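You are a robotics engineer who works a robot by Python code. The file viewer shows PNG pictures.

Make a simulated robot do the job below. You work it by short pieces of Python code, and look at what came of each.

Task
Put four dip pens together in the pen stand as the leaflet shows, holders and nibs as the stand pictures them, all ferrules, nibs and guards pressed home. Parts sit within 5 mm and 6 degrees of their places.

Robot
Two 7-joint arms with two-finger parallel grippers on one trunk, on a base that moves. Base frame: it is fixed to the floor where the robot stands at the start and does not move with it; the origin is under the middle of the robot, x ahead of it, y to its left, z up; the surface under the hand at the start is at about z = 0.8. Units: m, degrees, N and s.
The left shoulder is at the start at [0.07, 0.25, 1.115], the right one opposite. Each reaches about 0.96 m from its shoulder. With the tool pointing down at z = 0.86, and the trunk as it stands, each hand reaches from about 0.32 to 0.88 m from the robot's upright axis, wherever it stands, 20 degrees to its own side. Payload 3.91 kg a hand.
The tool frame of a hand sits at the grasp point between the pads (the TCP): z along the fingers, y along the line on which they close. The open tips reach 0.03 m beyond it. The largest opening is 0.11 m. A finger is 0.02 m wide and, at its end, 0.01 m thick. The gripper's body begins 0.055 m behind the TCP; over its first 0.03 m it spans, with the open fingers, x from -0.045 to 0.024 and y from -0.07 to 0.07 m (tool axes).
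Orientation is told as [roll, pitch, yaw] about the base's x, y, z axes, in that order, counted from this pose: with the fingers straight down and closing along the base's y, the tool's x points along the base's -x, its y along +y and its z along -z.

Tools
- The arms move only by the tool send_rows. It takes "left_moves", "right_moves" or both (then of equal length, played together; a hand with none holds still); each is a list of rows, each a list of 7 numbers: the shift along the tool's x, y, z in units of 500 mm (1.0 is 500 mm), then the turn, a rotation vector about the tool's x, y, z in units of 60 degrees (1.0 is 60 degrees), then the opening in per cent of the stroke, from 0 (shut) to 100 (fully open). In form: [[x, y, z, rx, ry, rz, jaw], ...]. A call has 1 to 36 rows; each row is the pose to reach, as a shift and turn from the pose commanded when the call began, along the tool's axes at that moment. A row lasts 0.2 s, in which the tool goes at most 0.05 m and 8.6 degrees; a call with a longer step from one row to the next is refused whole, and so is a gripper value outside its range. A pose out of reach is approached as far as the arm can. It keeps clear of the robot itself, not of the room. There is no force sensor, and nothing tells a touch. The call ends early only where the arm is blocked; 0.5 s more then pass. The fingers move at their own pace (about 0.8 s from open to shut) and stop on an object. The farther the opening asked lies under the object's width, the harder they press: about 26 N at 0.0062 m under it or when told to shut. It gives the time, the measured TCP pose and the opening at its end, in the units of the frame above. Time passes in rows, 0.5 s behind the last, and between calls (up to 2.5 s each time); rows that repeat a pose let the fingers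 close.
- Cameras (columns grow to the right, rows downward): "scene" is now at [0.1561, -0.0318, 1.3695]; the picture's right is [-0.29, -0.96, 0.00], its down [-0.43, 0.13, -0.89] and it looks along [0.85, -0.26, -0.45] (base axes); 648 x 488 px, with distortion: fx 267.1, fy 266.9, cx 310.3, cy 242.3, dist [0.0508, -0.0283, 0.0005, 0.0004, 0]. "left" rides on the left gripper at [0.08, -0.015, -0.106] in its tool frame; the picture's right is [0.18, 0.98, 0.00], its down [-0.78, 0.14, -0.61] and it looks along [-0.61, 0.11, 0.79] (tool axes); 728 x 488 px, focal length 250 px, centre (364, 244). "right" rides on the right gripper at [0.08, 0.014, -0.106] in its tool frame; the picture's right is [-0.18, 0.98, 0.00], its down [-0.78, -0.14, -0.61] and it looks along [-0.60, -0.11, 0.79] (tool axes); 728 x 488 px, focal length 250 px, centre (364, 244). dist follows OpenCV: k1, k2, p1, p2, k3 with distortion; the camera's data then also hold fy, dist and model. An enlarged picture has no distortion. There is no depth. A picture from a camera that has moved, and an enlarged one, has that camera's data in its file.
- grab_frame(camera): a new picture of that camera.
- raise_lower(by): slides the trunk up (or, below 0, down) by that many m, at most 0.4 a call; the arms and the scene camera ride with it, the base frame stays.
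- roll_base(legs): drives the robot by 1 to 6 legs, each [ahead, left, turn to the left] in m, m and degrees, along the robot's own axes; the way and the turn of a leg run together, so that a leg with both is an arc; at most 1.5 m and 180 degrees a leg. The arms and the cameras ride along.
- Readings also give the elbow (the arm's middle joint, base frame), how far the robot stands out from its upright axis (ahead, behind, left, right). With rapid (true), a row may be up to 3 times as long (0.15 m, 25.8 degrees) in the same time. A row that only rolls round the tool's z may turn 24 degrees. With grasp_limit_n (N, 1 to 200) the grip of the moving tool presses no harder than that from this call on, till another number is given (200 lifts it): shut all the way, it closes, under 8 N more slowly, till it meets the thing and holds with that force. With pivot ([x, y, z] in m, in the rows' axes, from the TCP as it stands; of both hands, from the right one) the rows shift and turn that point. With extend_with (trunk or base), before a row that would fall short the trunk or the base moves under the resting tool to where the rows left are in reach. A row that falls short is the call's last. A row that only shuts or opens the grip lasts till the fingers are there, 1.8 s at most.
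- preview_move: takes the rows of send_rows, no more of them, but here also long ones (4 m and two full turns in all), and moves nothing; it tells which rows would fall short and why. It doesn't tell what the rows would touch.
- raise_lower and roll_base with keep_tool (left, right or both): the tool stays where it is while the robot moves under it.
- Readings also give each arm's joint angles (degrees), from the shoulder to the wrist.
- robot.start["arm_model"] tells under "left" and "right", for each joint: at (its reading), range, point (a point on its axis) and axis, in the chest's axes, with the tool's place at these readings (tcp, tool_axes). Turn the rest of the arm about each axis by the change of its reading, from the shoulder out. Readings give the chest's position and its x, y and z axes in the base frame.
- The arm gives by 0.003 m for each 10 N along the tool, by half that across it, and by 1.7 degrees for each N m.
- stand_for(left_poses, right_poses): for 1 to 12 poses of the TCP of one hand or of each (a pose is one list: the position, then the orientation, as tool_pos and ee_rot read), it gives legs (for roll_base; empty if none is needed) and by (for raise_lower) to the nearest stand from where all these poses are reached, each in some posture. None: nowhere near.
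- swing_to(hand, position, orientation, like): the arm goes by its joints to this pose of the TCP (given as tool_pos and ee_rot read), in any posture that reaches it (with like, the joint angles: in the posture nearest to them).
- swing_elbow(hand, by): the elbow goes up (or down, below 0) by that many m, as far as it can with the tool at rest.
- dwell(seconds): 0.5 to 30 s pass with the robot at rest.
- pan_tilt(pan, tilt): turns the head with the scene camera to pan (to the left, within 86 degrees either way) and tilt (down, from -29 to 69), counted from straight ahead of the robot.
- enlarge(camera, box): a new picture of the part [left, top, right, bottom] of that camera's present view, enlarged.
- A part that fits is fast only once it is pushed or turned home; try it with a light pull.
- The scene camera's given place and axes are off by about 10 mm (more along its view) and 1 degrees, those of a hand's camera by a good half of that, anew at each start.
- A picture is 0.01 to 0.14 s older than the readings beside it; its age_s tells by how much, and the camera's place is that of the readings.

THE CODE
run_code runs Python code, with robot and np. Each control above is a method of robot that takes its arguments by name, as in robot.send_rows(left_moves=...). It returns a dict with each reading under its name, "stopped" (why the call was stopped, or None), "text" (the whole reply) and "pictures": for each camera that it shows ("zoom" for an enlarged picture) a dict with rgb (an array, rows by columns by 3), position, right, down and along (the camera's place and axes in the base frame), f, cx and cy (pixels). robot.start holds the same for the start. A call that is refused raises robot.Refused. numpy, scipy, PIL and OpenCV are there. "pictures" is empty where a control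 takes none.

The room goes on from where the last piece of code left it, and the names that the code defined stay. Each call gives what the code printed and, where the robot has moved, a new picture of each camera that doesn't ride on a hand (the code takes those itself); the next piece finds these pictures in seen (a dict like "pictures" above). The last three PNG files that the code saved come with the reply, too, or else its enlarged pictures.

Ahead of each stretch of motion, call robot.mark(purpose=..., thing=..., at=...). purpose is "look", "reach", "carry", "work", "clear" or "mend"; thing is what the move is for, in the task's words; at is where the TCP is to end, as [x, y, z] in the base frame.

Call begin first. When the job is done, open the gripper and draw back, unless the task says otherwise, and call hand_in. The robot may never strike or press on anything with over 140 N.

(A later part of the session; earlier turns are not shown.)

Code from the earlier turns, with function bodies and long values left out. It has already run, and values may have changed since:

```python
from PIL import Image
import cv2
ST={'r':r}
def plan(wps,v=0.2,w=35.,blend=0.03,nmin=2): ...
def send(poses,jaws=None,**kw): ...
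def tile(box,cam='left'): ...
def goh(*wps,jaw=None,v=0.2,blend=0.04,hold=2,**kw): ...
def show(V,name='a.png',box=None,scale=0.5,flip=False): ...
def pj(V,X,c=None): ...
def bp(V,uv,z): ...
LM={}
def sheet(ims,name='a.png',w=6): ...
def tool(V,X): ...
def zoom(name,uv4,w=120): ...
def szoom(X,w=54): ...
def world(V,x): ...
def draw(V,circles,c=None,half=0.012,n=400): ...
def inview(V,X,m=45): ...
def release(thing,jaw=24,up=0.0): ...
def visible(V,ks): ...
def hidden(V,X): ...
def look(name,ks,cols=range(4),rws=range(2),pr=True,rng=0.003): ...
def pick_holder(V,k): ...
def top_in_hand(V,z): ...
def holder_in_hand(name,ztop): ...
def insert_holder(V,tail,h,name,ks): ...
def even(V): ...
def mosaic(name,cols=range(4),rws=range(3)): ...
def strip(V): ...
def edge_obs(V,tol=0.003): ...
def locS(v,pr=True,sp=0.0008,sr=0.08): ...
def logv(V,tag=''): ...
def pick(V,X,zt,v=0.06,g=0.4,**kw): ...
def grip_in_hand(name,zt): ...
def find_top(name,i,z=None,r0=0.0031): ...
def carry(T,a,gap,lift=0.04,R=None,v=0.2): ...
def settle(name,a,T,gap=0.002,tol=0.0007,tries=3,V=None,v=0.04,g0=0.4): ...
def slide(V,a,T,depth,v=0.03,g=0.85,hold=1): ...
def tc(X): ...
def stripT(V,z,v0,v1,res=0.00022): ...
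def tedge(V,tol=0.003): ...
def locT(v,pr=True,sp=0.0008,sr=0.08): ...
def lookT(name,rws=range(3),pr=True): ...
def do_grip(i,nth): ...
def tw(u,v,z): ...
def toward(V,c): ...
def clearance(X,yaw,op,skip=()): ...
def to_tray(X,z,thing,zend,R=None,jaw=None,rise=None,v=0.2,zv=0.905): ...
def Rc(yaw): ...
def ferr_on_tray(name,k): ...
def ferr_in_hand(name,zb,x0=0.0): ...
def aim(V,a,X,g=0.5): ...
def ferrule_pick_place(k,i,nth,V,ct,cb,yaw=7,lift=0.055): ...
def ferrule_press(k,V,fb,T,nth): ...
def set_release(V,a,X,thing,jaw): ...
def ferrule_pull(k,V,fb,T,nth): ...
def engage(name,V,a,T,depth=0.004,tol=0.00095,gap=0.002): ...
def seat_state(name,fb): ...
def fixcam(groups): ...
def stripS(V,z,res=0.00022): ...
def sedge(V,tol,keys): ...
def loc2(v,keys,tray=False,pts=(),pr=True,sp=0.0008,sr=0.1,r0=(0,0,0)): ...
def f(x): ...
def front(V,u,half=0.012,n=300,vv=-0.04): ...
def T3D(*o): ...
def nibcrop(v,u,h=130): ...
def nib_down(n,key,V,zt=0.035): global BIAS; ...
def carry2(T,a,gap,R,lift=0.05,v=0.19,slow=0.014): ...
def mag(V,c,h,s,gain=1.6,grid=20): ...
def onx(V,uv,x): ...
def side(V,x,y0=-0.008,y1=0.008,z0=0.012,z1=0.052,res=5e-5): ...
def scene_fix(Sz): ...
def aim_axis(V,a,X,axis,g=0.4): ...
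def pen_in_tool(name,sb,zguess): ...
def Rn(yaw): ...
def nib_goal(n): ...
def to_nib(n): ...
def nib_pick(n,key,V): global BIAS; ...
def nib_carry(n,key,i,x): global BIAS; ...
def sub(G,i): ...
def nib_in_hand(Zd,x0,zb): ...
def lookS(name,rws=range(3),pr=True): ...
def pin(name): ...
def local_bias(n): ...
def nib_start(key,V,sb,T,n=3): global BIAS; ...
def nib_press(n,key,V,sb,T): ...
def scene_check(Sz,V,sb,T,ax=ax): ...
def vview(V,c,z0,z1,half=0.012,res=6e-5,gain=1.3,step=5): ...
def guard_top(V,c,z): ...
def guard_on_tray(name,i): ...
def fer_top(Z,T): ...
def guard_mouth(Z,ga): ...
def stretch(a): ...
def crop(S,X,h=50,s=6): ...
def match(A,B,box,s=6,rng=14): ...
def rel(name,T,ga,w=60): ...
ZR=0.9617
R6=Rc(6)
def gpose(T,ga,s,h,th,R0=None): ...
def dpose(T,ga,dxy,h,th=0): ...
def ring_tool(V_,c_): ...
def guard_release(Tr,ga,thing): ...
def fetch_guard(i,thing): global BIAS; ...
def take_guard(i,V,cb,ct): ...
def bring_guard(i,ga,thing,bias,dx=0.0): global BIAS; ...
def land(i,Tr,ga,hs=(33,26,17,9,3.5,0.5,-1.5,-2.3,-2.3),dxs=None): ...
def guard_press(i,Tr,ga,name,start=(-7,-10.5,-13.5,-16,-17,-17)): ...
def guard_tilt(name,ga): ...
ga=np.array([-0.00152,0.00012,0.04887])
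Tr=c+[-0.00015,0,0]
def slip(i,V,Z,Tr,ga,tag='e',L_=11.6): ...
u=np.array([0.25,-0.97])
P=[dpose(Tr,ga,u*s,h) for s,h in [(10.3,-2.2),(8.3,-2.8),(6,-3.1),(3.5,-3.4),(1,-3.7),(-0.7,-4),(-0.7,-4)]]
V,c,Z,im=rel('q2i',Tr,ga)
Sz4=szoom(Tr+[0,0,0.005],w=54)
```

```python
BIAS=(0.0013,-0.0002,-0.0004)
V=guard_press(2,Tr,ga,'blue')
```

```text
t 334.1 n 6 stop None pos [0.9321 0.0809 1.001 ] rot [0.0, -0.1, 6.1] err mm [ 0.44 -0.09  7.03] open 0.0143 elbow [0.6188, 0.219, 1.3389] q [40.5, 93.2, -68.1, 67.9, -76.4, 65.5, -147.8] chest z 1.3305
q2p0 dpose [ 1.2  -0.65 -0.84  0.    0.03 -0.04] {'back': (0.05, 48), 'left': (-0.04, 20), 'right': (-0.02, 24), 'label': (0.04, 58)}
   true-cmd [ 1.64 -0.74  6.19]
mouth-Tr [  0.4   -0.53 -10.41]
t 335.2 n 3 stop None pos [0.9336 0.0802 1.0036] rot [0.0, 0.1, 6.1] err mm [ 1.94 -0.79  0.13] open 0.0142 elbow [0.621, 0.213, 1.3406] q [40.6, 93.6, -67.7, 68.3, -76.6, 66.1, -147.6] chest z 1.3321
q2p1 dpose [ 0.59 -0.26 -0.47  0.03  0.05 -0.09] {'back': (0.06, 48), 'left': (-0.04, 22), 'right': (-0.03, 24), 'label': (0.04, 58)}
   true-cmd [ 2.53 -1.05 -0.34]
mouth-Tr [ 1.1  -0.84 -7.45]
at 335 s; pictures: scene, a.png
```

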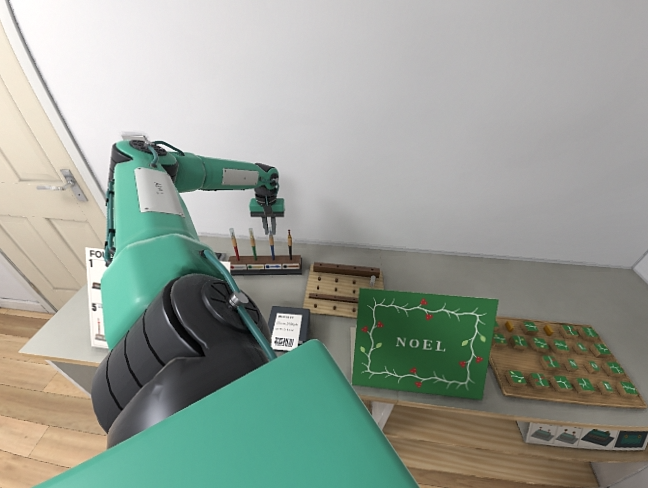

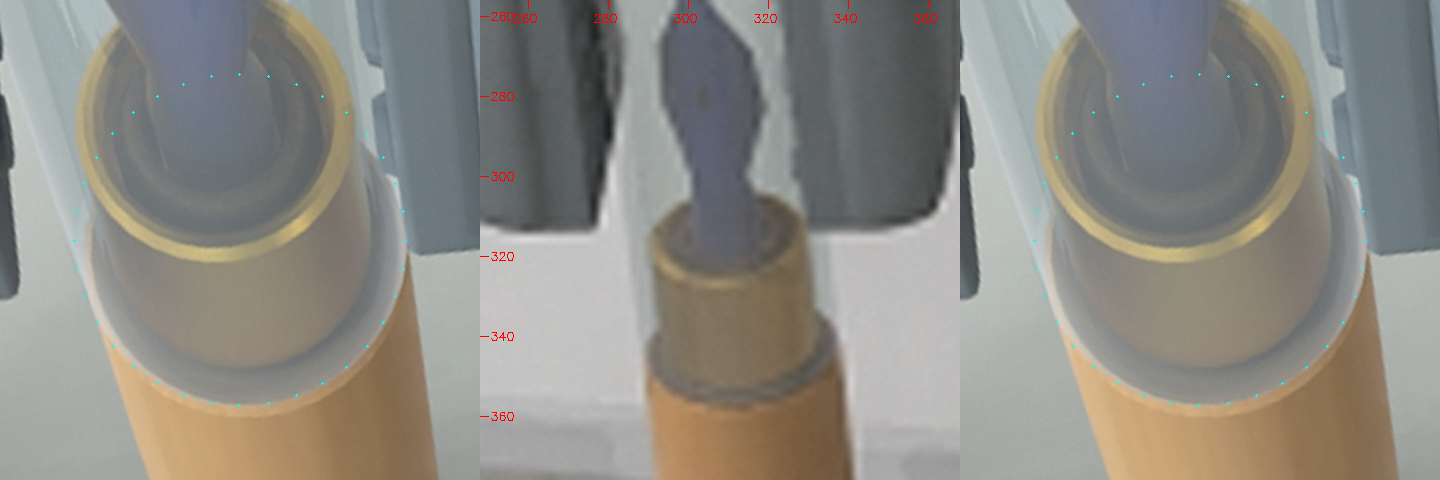

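```python
BIAS=(0.0018,-0.0005,-0.0004)
guard_release(Tr,ga,'guard on the blue pen')
V,cb,ct,Z=fetch_guard(3,'fourth guard')
Image.fromarray(draw(Z,[(cb,0.0076),(ct,0.0076)],c=(cb+ct)/2,half=0.022,n=500)).save('a.png')
```

```text
t 336.0 n 3 stop None pos [0.9317 0.0811 1.0017] rot [0.0, 0.2, 6.1] err mm [ 0.54 -0.19  1.13] open 0.0292 elbow [0.621, 0.213, 1.3406] q [40.4, 93.6, -67.9, 68.5, -76.3, 65.8, -147.5] chest z 1.3321
t 340.4 n 19 stop None pos [ 0.8725 -0.2991  0.8971] rot [0.0, 0.2, 6.1] err mm [ 2.66 -0.71  2.1 ] open 0.0292 elbow [0.6662, -0.0019, 1.1859] q [53.4, 53.7, -64.3, 61.1, -105.9, 75.8, -115.6] chest z 1.3286
q3a dpose [-1.7  -0.78  0.14 -0.02 -0.02 -0.37] {'nb': (0.04, 50), 'nf': (0.04, 33), 'nl': (-0.25, 6), 'nr': (0.06, 14), 'hf': (-0.03, 25), 'tl': (0.02, 26), 'tr': (-0.08, 22), 'tf': (0.05, 10)}
   true-cmd [ 0.96 -1.49  2.24]
base [ 0.   -0.07  0.  ] 0.001 top [-0.07 -0.07 42.5 ] 0.038 in tool [ 0.04  0.46 46.44]
at 340 s; pictures: scene, a.png
```

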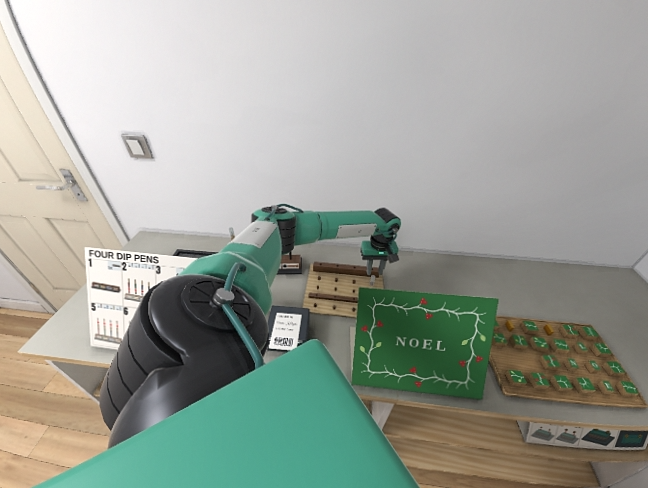

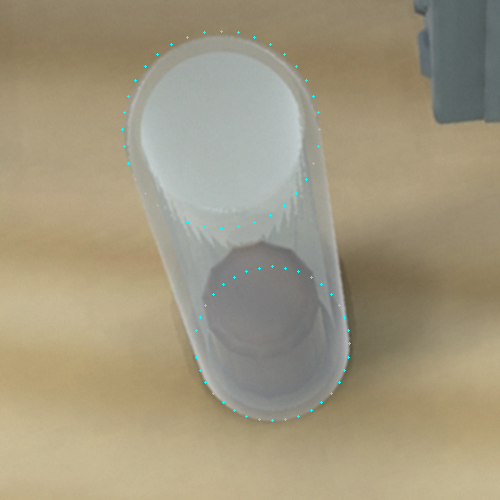

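```python
LF=tile([80,240,220,345],'scene');Image.fromarray(LF['rgb']).resize((1296,976),Image.LANCZOS).save('c.png')
BIAS=(0.0002,-0.0012,0.0008)
ga=take_guard(3,V,cb,ct)
V,T,c,Z=bring_guard(3,ga,'guard to the black pen',(0.0017,-0.0004,-0.0003),dx=-0.001)
tl,im0=guard_tilt('q3c',ga)
show(V,'b.png',box=(900,300,2900,1200),scale=0.7)
```

```text
t 342.7 n 7 stop None pos [ 0.8714 -0.3     0.8566] rot [0.1, 0.2, 6.1] err mm [ 1.28 -1.86  1.18] open 0.0142 elbow [0.6633, -0.016, 1.1687] q [51.2, 50.9, -64.9, 56.3, -106.2, 71.9, -117.4] chest z 1.3286
q3b dpose [-2.24  0.49 -0.53 -0.09 -0.03 -0.33] {'nb': (0.01, 50), 'nf': (0.03, 35), 'nr': (0.07, 14), 'tl': (-0.02, 19), 'tr': (-0.1, 21)}
   true-cmd [-0.96 -1.37  0.65]
bottom in tool [-1.5  -0.06 47.77] 0.006714594684345432
t 346.8 n 18 stop None pos [0.9431 0.0146 1.0469] rot [-0.1, 0.1, 6.1] err mm [4.54 0.91 0.13] open 0.0142 elbow [0.6309, 0.2013, 1.3232] q [46.4, 89.8, -60.5, 70.3, -85.2, 76.5, -140.1] chest z 1.3283
q3c dpose [-0.43 -0.22 -0.46  0.09  0.07 -0.05] {'back': (0.07, 46), 'left': (-0.01, 17), 'right': (-0.0, 24), 'label': (0.04, 58)}
   true-cmd [ 4.12  0.69 -0.33]
offset [ 1.29  0.97 36.97]
ferrule [ 0.63 -0.07  0.  ] 0.005151778652928369 0.019132434118992105
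mouth far-inner [-1.8  -0.04 47.77] 0.001 near-outer [-1.48 -0.09 47.77] 0.022
top in tool [-0.89 -0.11  5.27] 0.059 tilt deg [ 0.82 -0.14]
at 347 s; pictures: scene, c.png, a.png, b.png
```

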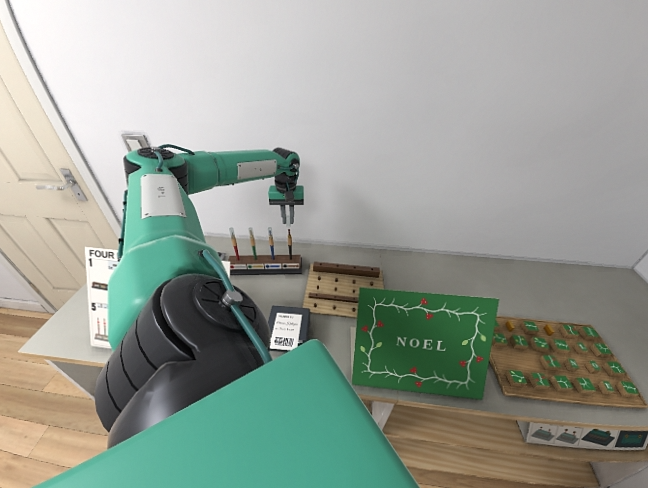

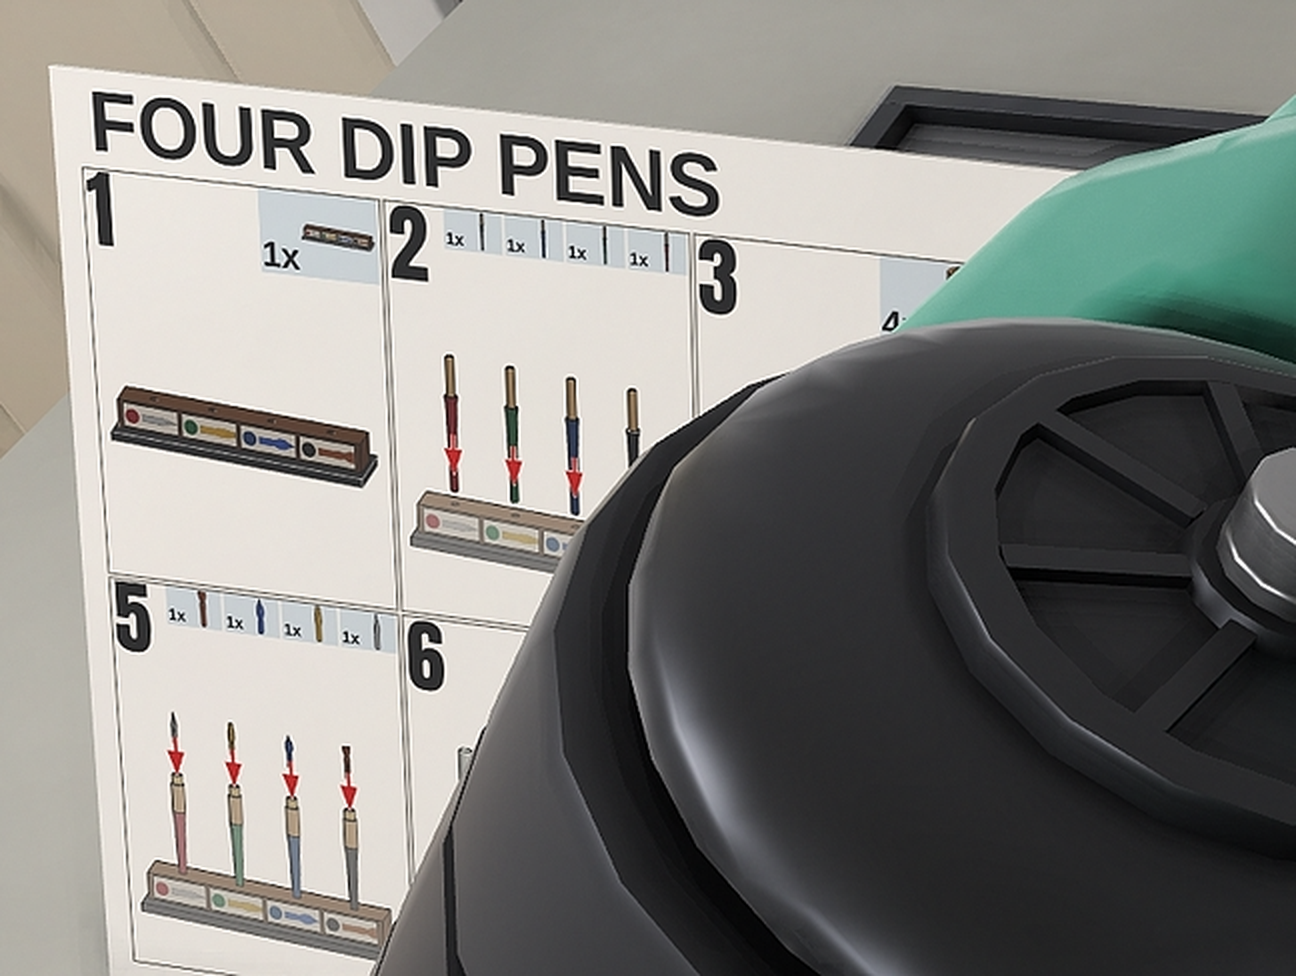

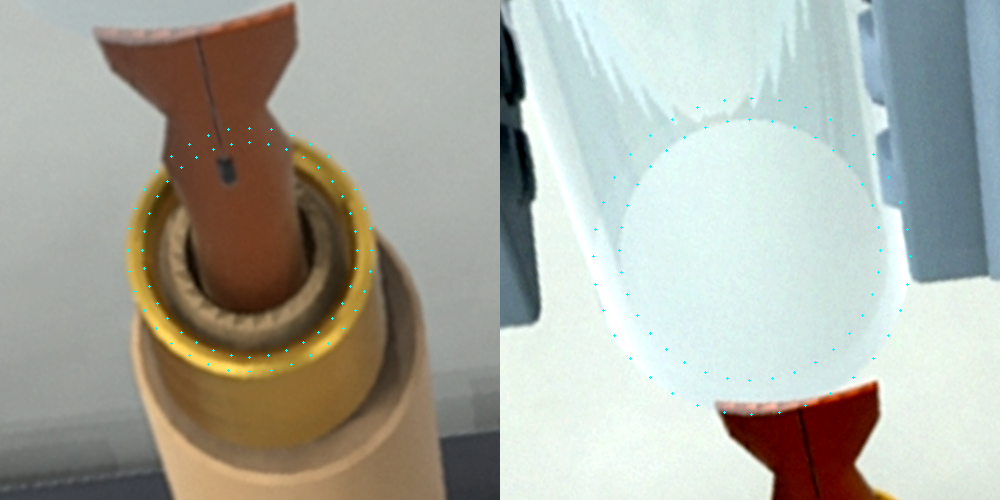

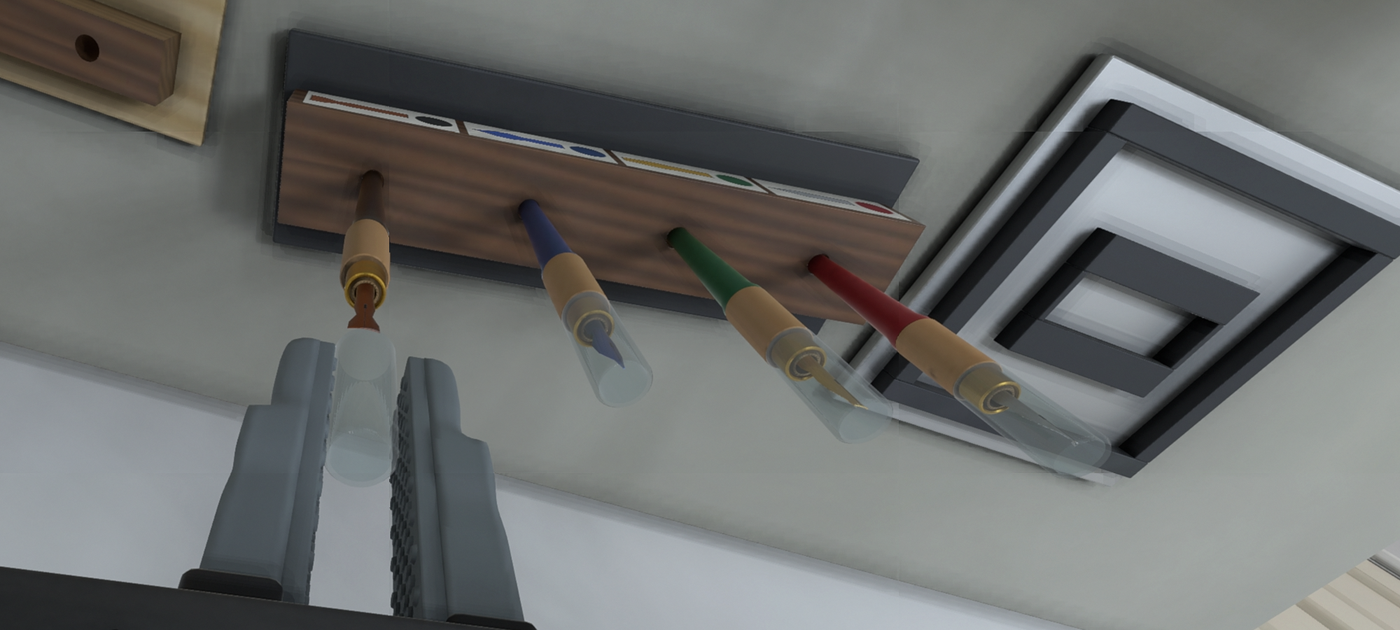

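```python
def from_ortho(c,px,half=0.012,n=500): return np.array([c[0]+half-(px[1]+0.5)*2*half/n,c[1]+half-(px[0]+0.5)*2*half/n,c[2]])
cor=np.array([bp(Z,pj(Z,from_ortho(c,p_)),0.990) for p_ in [(96,30),(296,5)]])
Tr=c+[-0.0002,0,0];print(((cor-Tr)*1000).round(2))
mid=(cor.mean(0)-Tr)[:2]*1000;print(mid)
ga=np.array([-0.0016,-0.00006,0.04777])
BIAS=(0.0027,0.0,-0.0003)
send([dpose(Tr,ga,mid*[0.9,1],h) for h in (35.5,32,28,25,24.5)])
V=lookS('q3t',range(2),pr=False);logv(V);Xm=world(V,ga);print('mouth-Tr',((Xm-Tr)*1000).round(2))
Z=zoom('q3t',pj(V,Xm),w=80);c,r,e=fer_top(Z,Tr);print('ferrule',((c-Tr)*1000).round(2))
sheet([stretch(draw(Z,[(Xm,0.00625)],half=0.012,n=500)),crop(szoom(Tr+[0,0,0.02],w=54),Tr+[0,0,0.025],h=50,s=5)],'a.png',2)
```

```text
[[-2.25  3.7  28.3 ]
 [-1.22 -4.48 28.3 ]]
[-1.7359 -0.3905]
t 348.2 n 5 stop None pos [0.9398 0.0132 1.0342] rot [-0.1, 0.1, 6.1] err mm [ 2.49  0.21 -0.07] open 0.0142 elbow [0.6328, 0.2007, 1.3223] q [45.3, 89.5, -61.2, 70.6, -84.8, 74.8, -139.8] chest z 1.3283
   true-cmd [ 2.39 -0.08 -0.67]
mouth-Tr [-1.99 -0.5  24.13]
ferrule [0.3  0.08 0.  ]
at 348 s; pictures: scene, a.png
```

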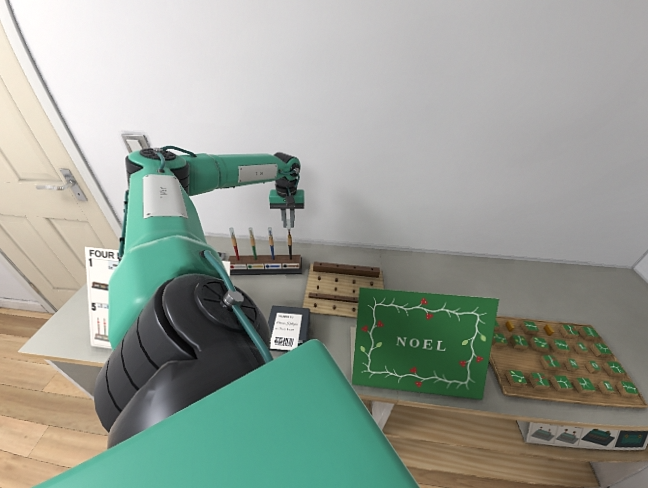

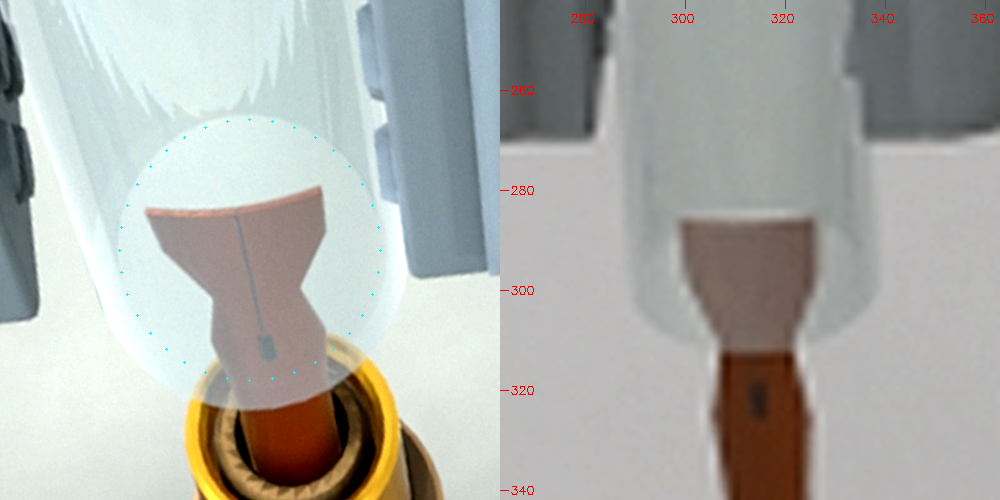

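```python
Tr=Tr+[0.00015,0.00005,0];BIAS=(0.0025,0.0,-0.0005)
send([dpose(Tr,ga,xy,h) for xy,h in [((-1.4,-0.4),21),((-1.1,-0.4),14),((-0.8,-0.4),7),((-0.6,-0.4),2.5),((-0.6,-0.4),0.3),((-0.6,-0.4),-1.3),((-0.6,-0.4),-2.0),((-0.6,-0.4),-2.0)]])
V,c,Z,im=rel('q3d',Tr,ga);sheet([im],'a.png',1)
```

```text
t 350.0 n 8 stop None pos [0.9409 0.014  1.0105] rot [-0.1, -0.1, 6.0] err mm [2.28 0.97 2.53] open 0.0142 elbow [0.6305, 0.1944, 1.3135] q [43.6, 88.2, -62.2, 69.1, -84.4, 71.9, -140.4] chest z 1.3284
   true-cmd [1.87 0.78 1.48]
mouth-T [-1.19  0.3  -0.02] ferrule-T [-0.97  0.78  0.  ] 5.11 0.075 mouth-ferrule [-0.22 -0.48 -0.02] dpose [-0.41 -0.19 -1.05]
at 350 s; pictures: scene, a.png
```

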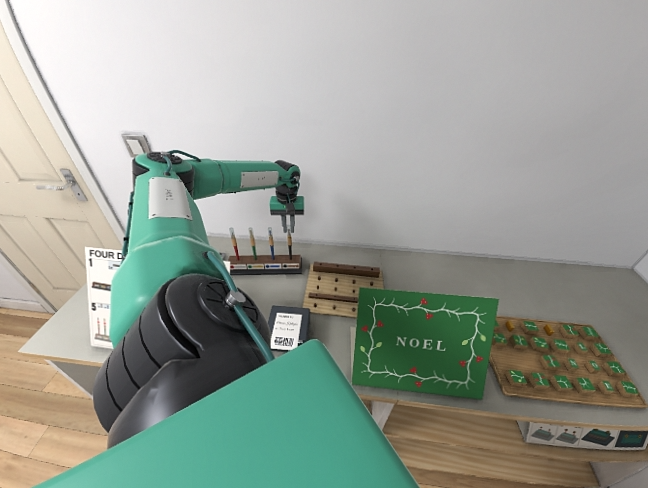

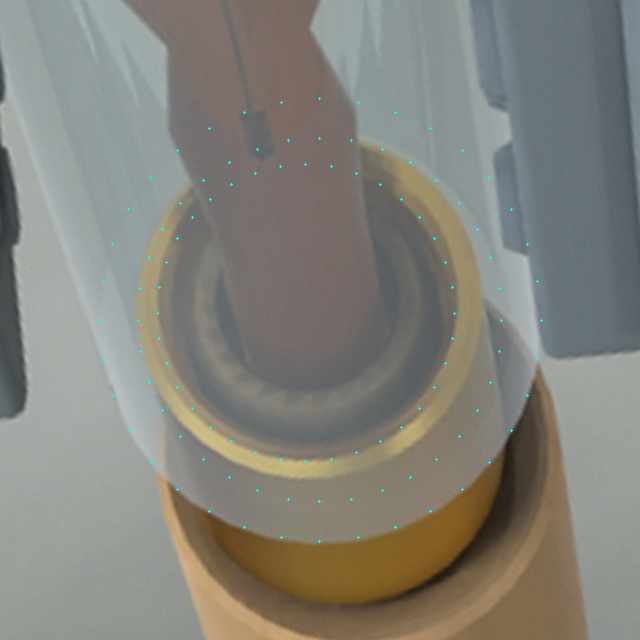

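```python
print('rest lean',((Tr-LM['h3'])*1000).round(2))
BIAS=(0.0022,0.0002,-0.0005)
u=np.array([0.68,0.73])
P=[dpose(Tr,ga,u*s,h) for s,h in [(1.2,-2.1),(4,-2.0),(7,-1.8),(9.3,-1.6),(10.6,-1.4),(11.3,-1.3),(11.4,-1.6)]]
robot.mark(purpose='work',thing='centre the guard on the ferrule',at=[float(x) for x in P[-1][0]])
send(P)
V,c,Z,im=rel('q3e',Tr,ga)
Sz4=szoom(Tr+[0,0,0.005],w=54)
sheet([im,crop(Sz4,c,h=64,s=5)],'a.png',2)
```

```text
rest lean [  0.61  -0.   117.5 ]
t 351.7 n 7 stop None pos [0.9487 0.0189 1.0068] rot [0.0, 0.3, 6.0] err mm [ 1.43 -2.65 -1.57] open 0.0142 elbow [0.6349, 0.1899, 1.3055] q [43.8, 87.1, -61.8, 66.1, -84.2, 72.8, -142.6] chest z 1.3283
   true-cmd [ 2.48 -2.57 -1.32]
mouth-T [ 7.74  5.57 -2.43] ferrule-T [6.48 5.67 0.  ] 5.01 0.063 mouth-ferrule [ 1.26 -0.1  -2.43] dpose [1.05 0.08 0.25]
at 352 s; pictures: scene, a.png
```

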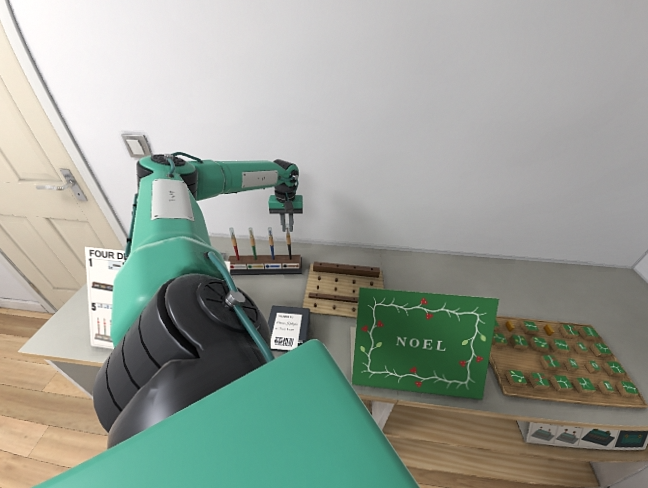

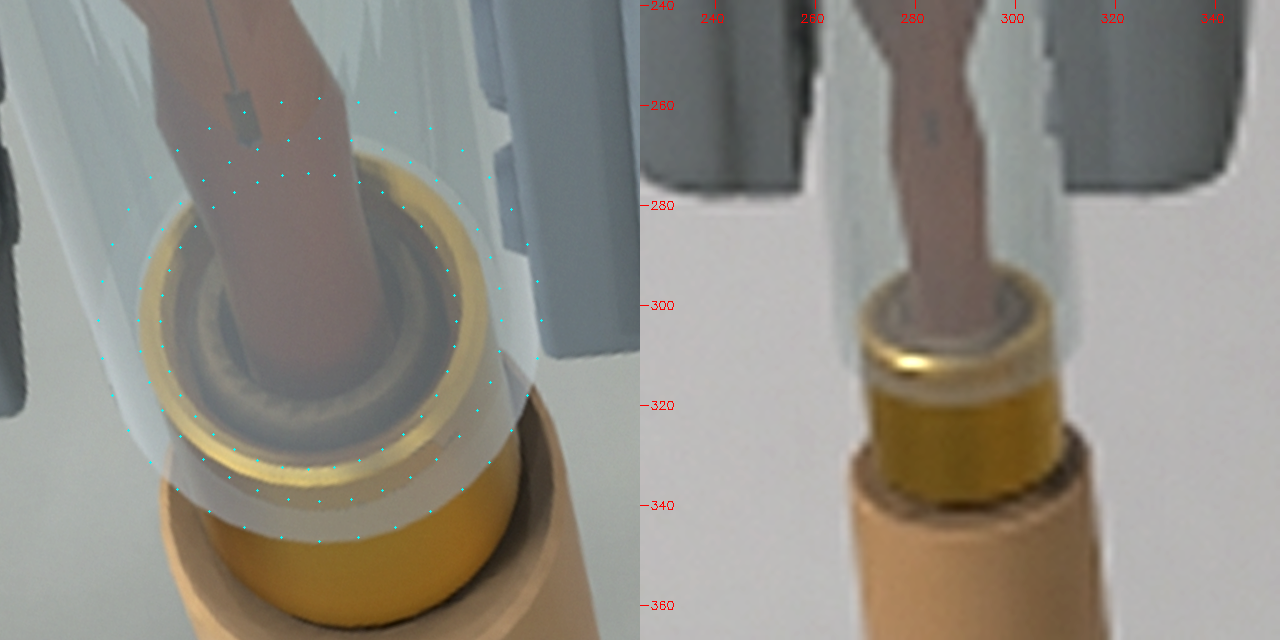

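```python
BIAS=(0.0022,-0.0002,-0.0005)
def guard_press2(i,Tr,ga,name,pre):
    P=[dpose(Tr,ga,xy,h) for xy,h in pre]+[dpose(Tr,ga,(-0.3,0),h) for h in (-10.5,-13.5,-16,-16.9,-16.9)]
    robot.mark(purpose='work',thing='press the guard home on the %s pen'%name,at=[float(Tr[0]),float(Tr[1]),0.9995])
    send(P);ims=[]
    for k in range(2):
        n='q%dp%d'%(i,k);V=lookS(n);logv(V);Xm=world(V,ga);print('mouth-Tr',((Xm-Tr)*1000).round(2))
        Z=zoom(n,pj(V,Xm),w=60);ims.append(draw(Z,[(Xm,0.0076)],half=0.011,n=480))
        if k==0:
            ims.append(crop(szoom(Tr+[0,0,0.005],w=54),Tr,h=60,s=4))
            if Xm[2]-ZR>-0.0096: break
            robot.mark(purpose='work',thing='light pull on the guard',at=[float(Tr[0]),float(Tr[1]),1.002])
            goh(dpose(Tr,ga,(-0.3,0),-7.4),v=0.025,hold=0)
    sheet(ims,'a.png',3);return V
V=guard_press2(3,Tr,ga,'black',[(u*8.5,-3.2),(u*5.5,-4.2),(u*2.5,-5.6),(u*0.3,-7.6)])
```

```text
t 353.5 n 9 stop None pos [0.942  0.0125 0.9992] rot [-0.1, -0.2, 6.0] err mm [ 2.78 -1.13  6.13] open 0.0142 elbow [0.6352, 0.1904, 1.3095] q [42.7, 87.2, -62.3, 67.9, -84.2, 70.9, -140.9] chest z 1.3297
q3p0 dpose [-1.43  0.91 -0.62  0.01  0.05  0.1 ] {'back': (-0.01, 46), 'left': (0.02, 15), 'right': (-0.0, 24), 'label': (0.0, 58)}
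   true-cmd [ 1.35 -0.22  5.51]
mouth-Tr [ -1.02  -0.07 -10.88]
t 354.5 n 3 stop None pos [0.9418 0.0148 1.0024] rot [0.0, 0.1, 6.0] err mm [ 2.58  1.17 -0.17] open 0.0142 elbow [0.6332, 0.1933, 1.3113] q [42.8, 87.6, -62.1, 68.4, -84.3, 71.4, -140.7] chest z 1.3274
q3p1 dpose [-0.09 -0.71 -0.79 -0.03  0.01  0.03] {'back': (0.01, 44), 'left': (0.02, 17), 'right': (-0.0, 24), 'label': (0.01, 58)}
   true-cmd [ 2.48  0.46 -0.96]
mouth-Tr [-0.11  0.63 -7.86]
at 355 s; pictures: scene, a.png
```

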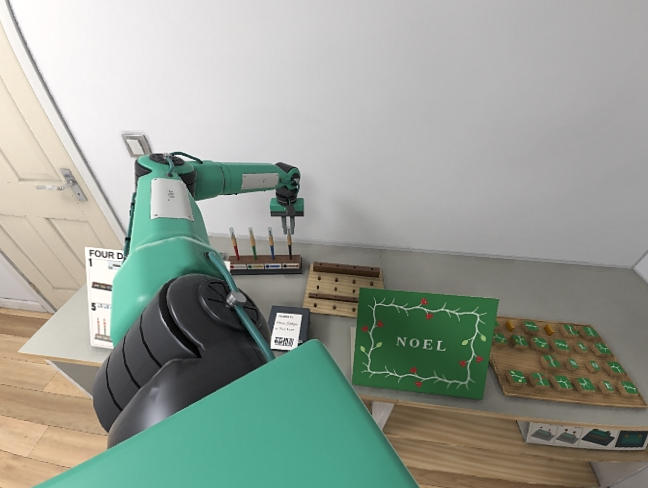

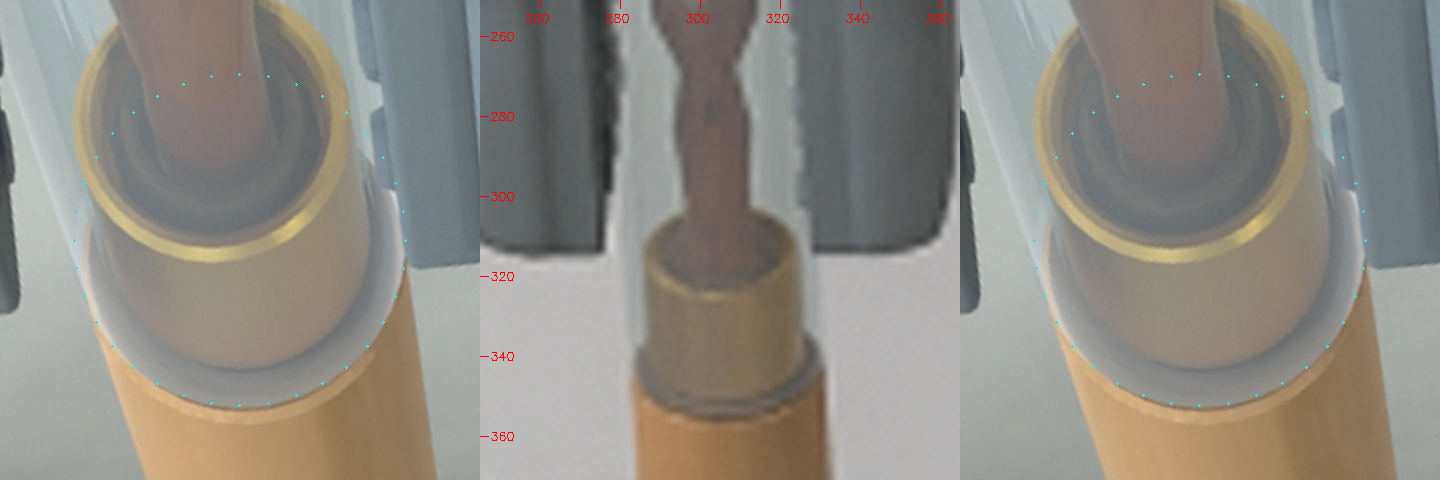

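```python
p,R=dpose(Tr,ga,(-0.4,0),-10.7)
robot.mark(purpose='clear',thing='guard on the black pen',at=[0.84,0.03,1.13])
P=plan([(p,R)],v=0.02);send(P+[P[-1]],[0]*len(P)+[26])
p=ST['cp'].copy()
P=plan([((p[0],p[1],1.055),R6),((0.84,0.03,1.13),R6)],v=0.18,blend=0.03)
J=[26 if q[0][2]<1.06 else 100 for q in P]
send(P+[P[-1]],J+[100])
S1=szoom((LM['T1']+LM['T2'])/2+[0,0,-0.035],w=96)
Image.fromarray(S1['rgb']).resize((1296,976),Image.LANCZOS).save('a.png')
V=lookS('fin');show(V,'b.png',box=(900,200,2700,1100),scale=0.8)
```

```text
t 355.4 n 3 stop None pos [0.9404 0.013  0.9988] rot [0.0, 0.2, 6.0] err mm [ 1.28 -0.63 -0.47] open 0.0283 elbow [0.6335, 0.1924, 1.3077] q [42.6, 87.4, -62.2, 68.3, -84.2, 71.1, -140.7] chest z 1.3274
t 357.5 n 8 stop None pos [0.8444 0.0291 1.1306] rot [0.0, 0.1, 6.1] err mm [ 4.4 -0.9  0.6] open 0.1101 elbow [0.5634, 0.2659, 1.4047] q [48.9, 106.9, -62.9, 95.1, -79.8, 76.5, -130.3] chest z 1.3325
fin dpose [-1.23  0.28 -0.58 -0.04 -0.06 -0.05] {'back': (-0.13, 37), 'left': (0.04, 18), 'right': (0.03, 23), 'label': (-0.05, 58)}
at 358 s; pictures: scene, a.png, b.png
```

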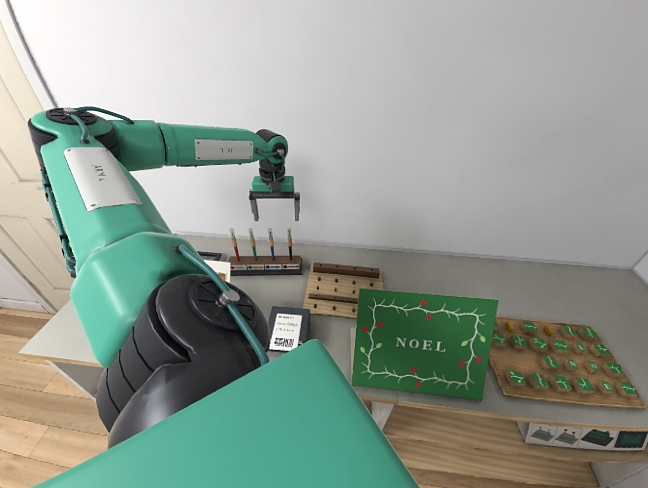

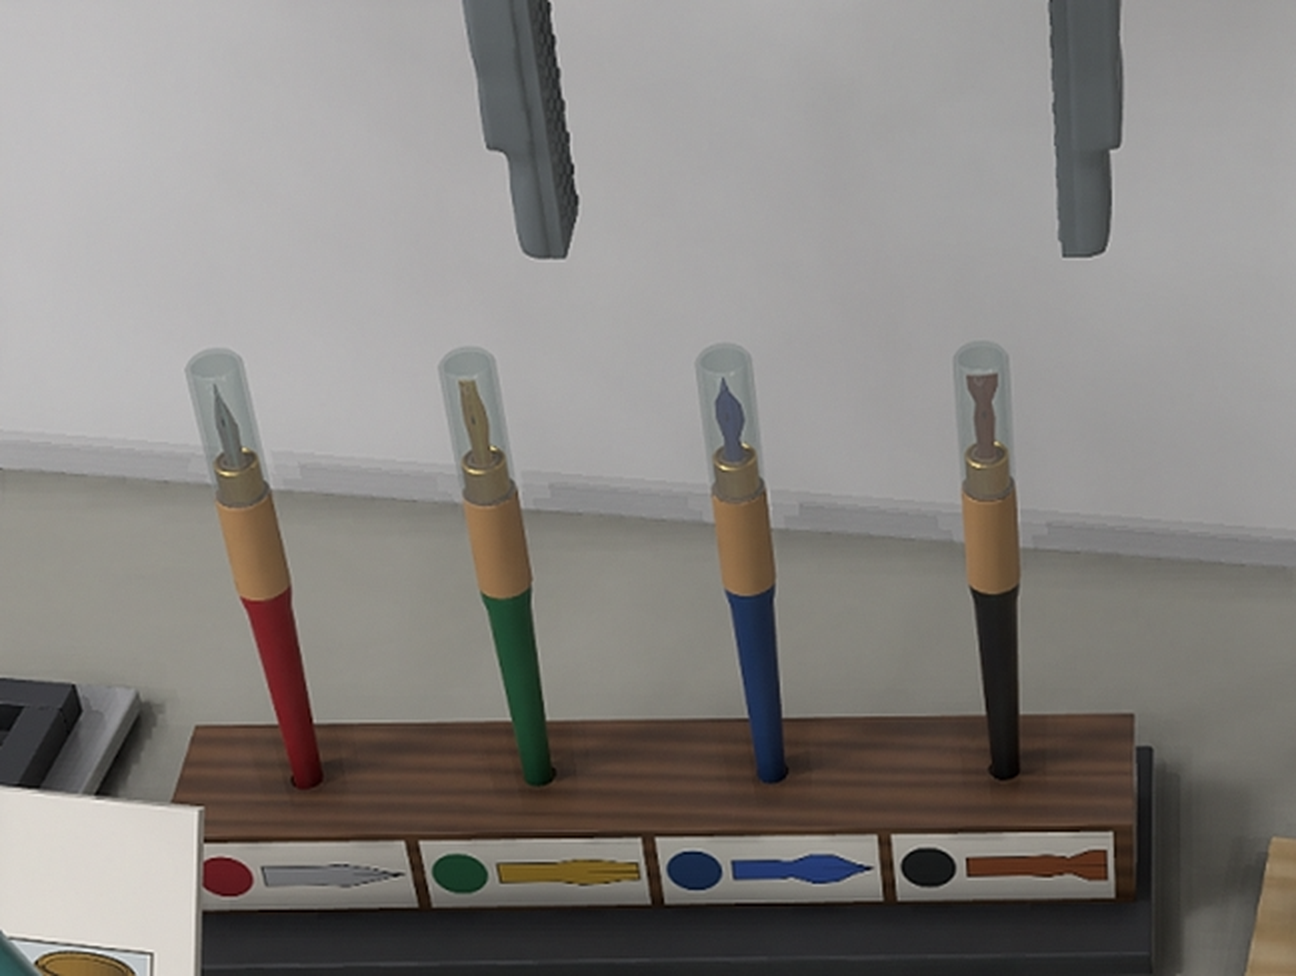

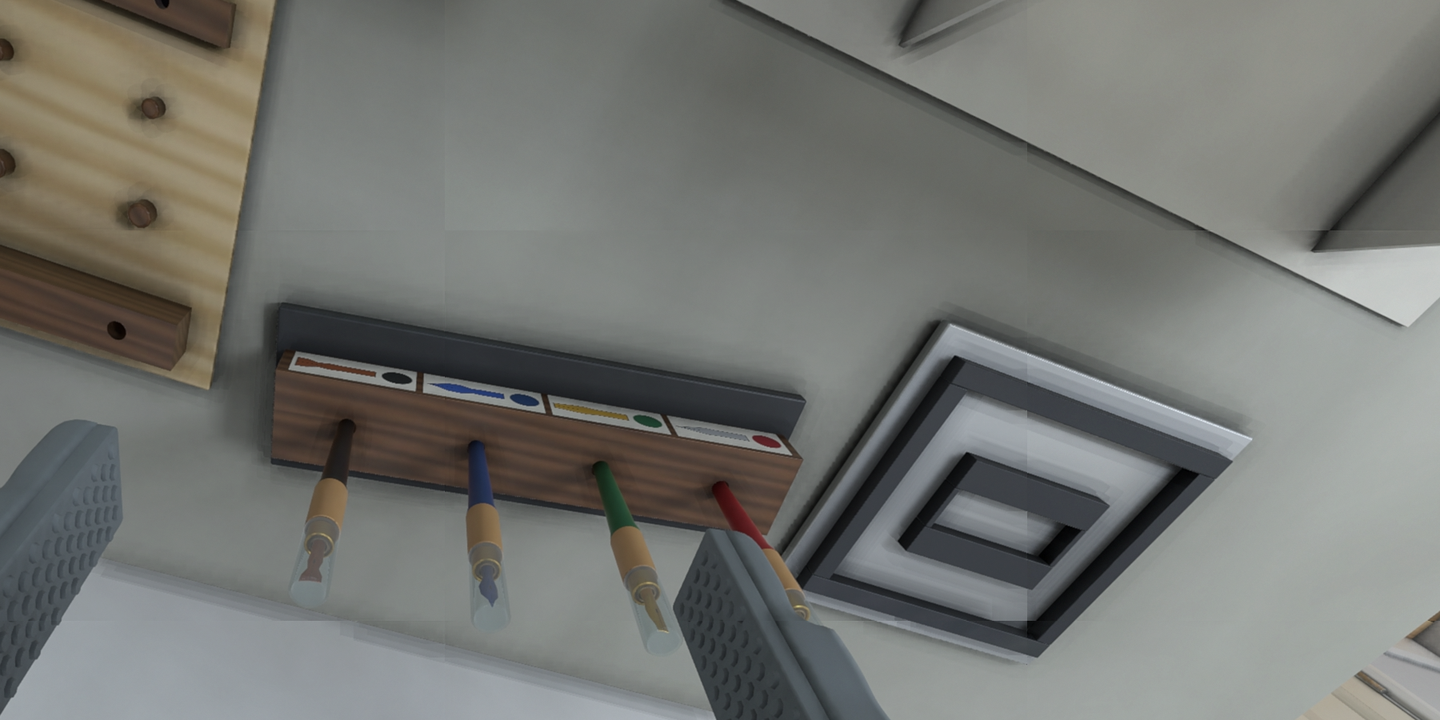

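```python
ims=[];ims2=[]
for i in range(4):
    T_=np.array([*LM['h%d'%i][:2],ZR])
    Z=zoom('fin',pj(V,T_),w=60);c,r,e=fer_top(Z,T_)
    print(i,'ferrule top off the hole axis, mm',((c-T_)*1000).round(1)[:2],'r',round(r*1000,2),round(e,3))
    ims.append(draw(Z,[(c,r)],half=0.012,n=360))
    S_=scene_fix(szoom(T_+[0,0,-0.005],w=54));S_v=dict(S_)
    C=S_['position'];d=T_-C;d[2]=0;d/=np.linalg.norm(d);e_=np.array([d[1],-d[0],0])
    y=np.arange(-0.018,0.018,1e-4);z=np.arange(1.005,0.905,-1e-4)
    X=np.array([c[0],c[1],0])+y[None,:,None]*e_+z[:,None,None]*np.array([0,0,1.])
    D=X-C;uv=np.stack([S_['cx']+S_['f']*(D@S_['right'])/(D@S_['along']),S_['cy']+S_['f']*(D@S_['down'])/(D@S_['along'])],-1).astype(np.float32)
    a=cv2.remap(S_['rgb'],uv[...,0],uv[...,1],cv2.INTER_CUBIC);a[::100,::6]=(255,0,0);ims2.append(a)
sheet(ims,'a.png',4);sheet(ims2,'b.png',4)
```

```text
0 ferrule top off the hole axis, mm [ 0. -0.] r 5.22 0.034
1 ferrule top off the hole axis, mm [-0.5  0.7] r 5.15 0.025
2 ferrule top off the hole axis, mm [-0.7  0.4] r 5.08 0.109
3 ferrule top off the hole axis, mm [-0.7 -0.3] r 5.21 0.084
at 358 s; pictures: a.png, b.png
```

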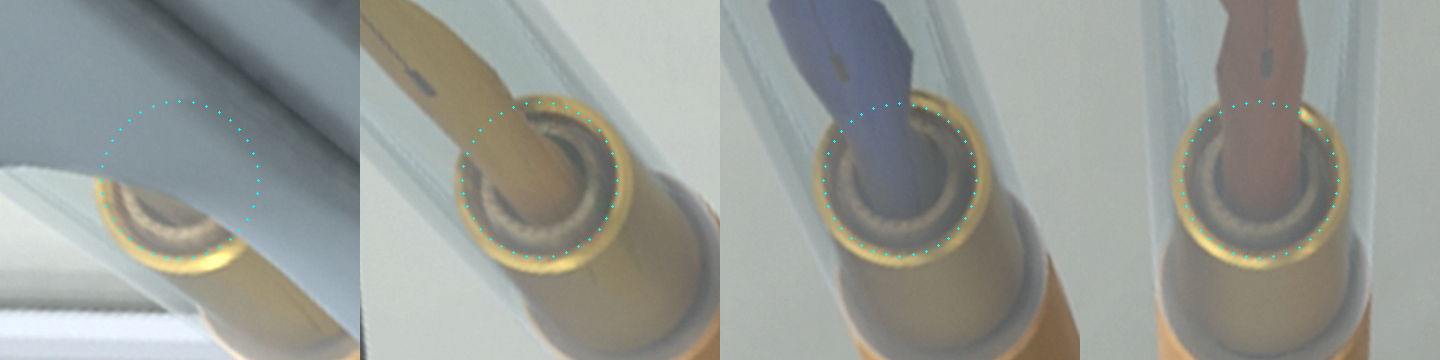

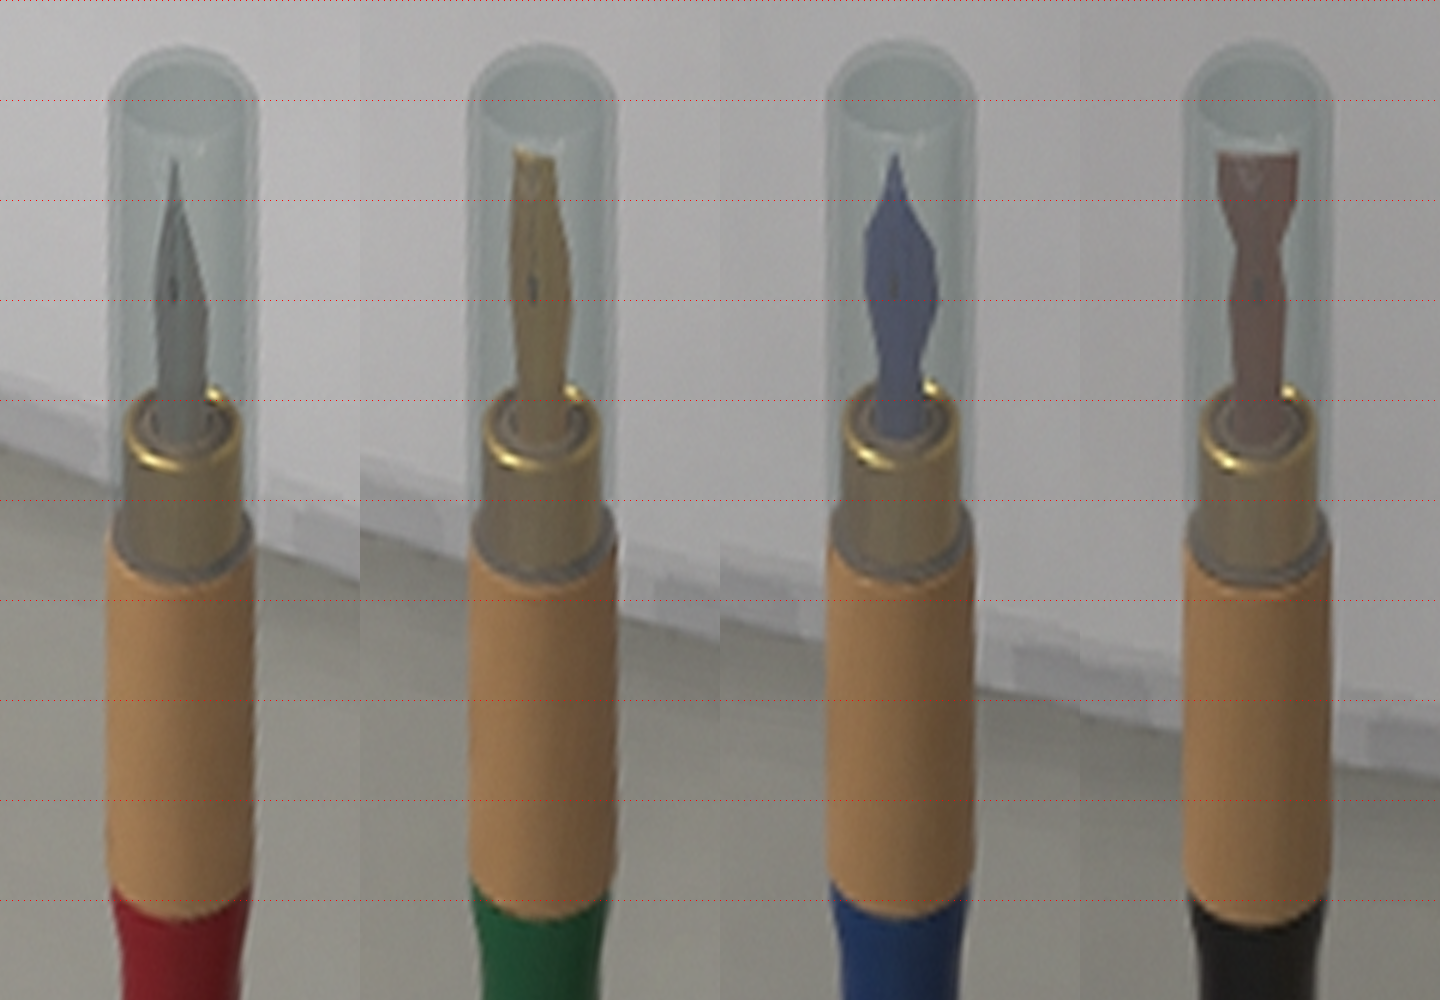

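Request:
hand_in()

```text
Handed in.
```

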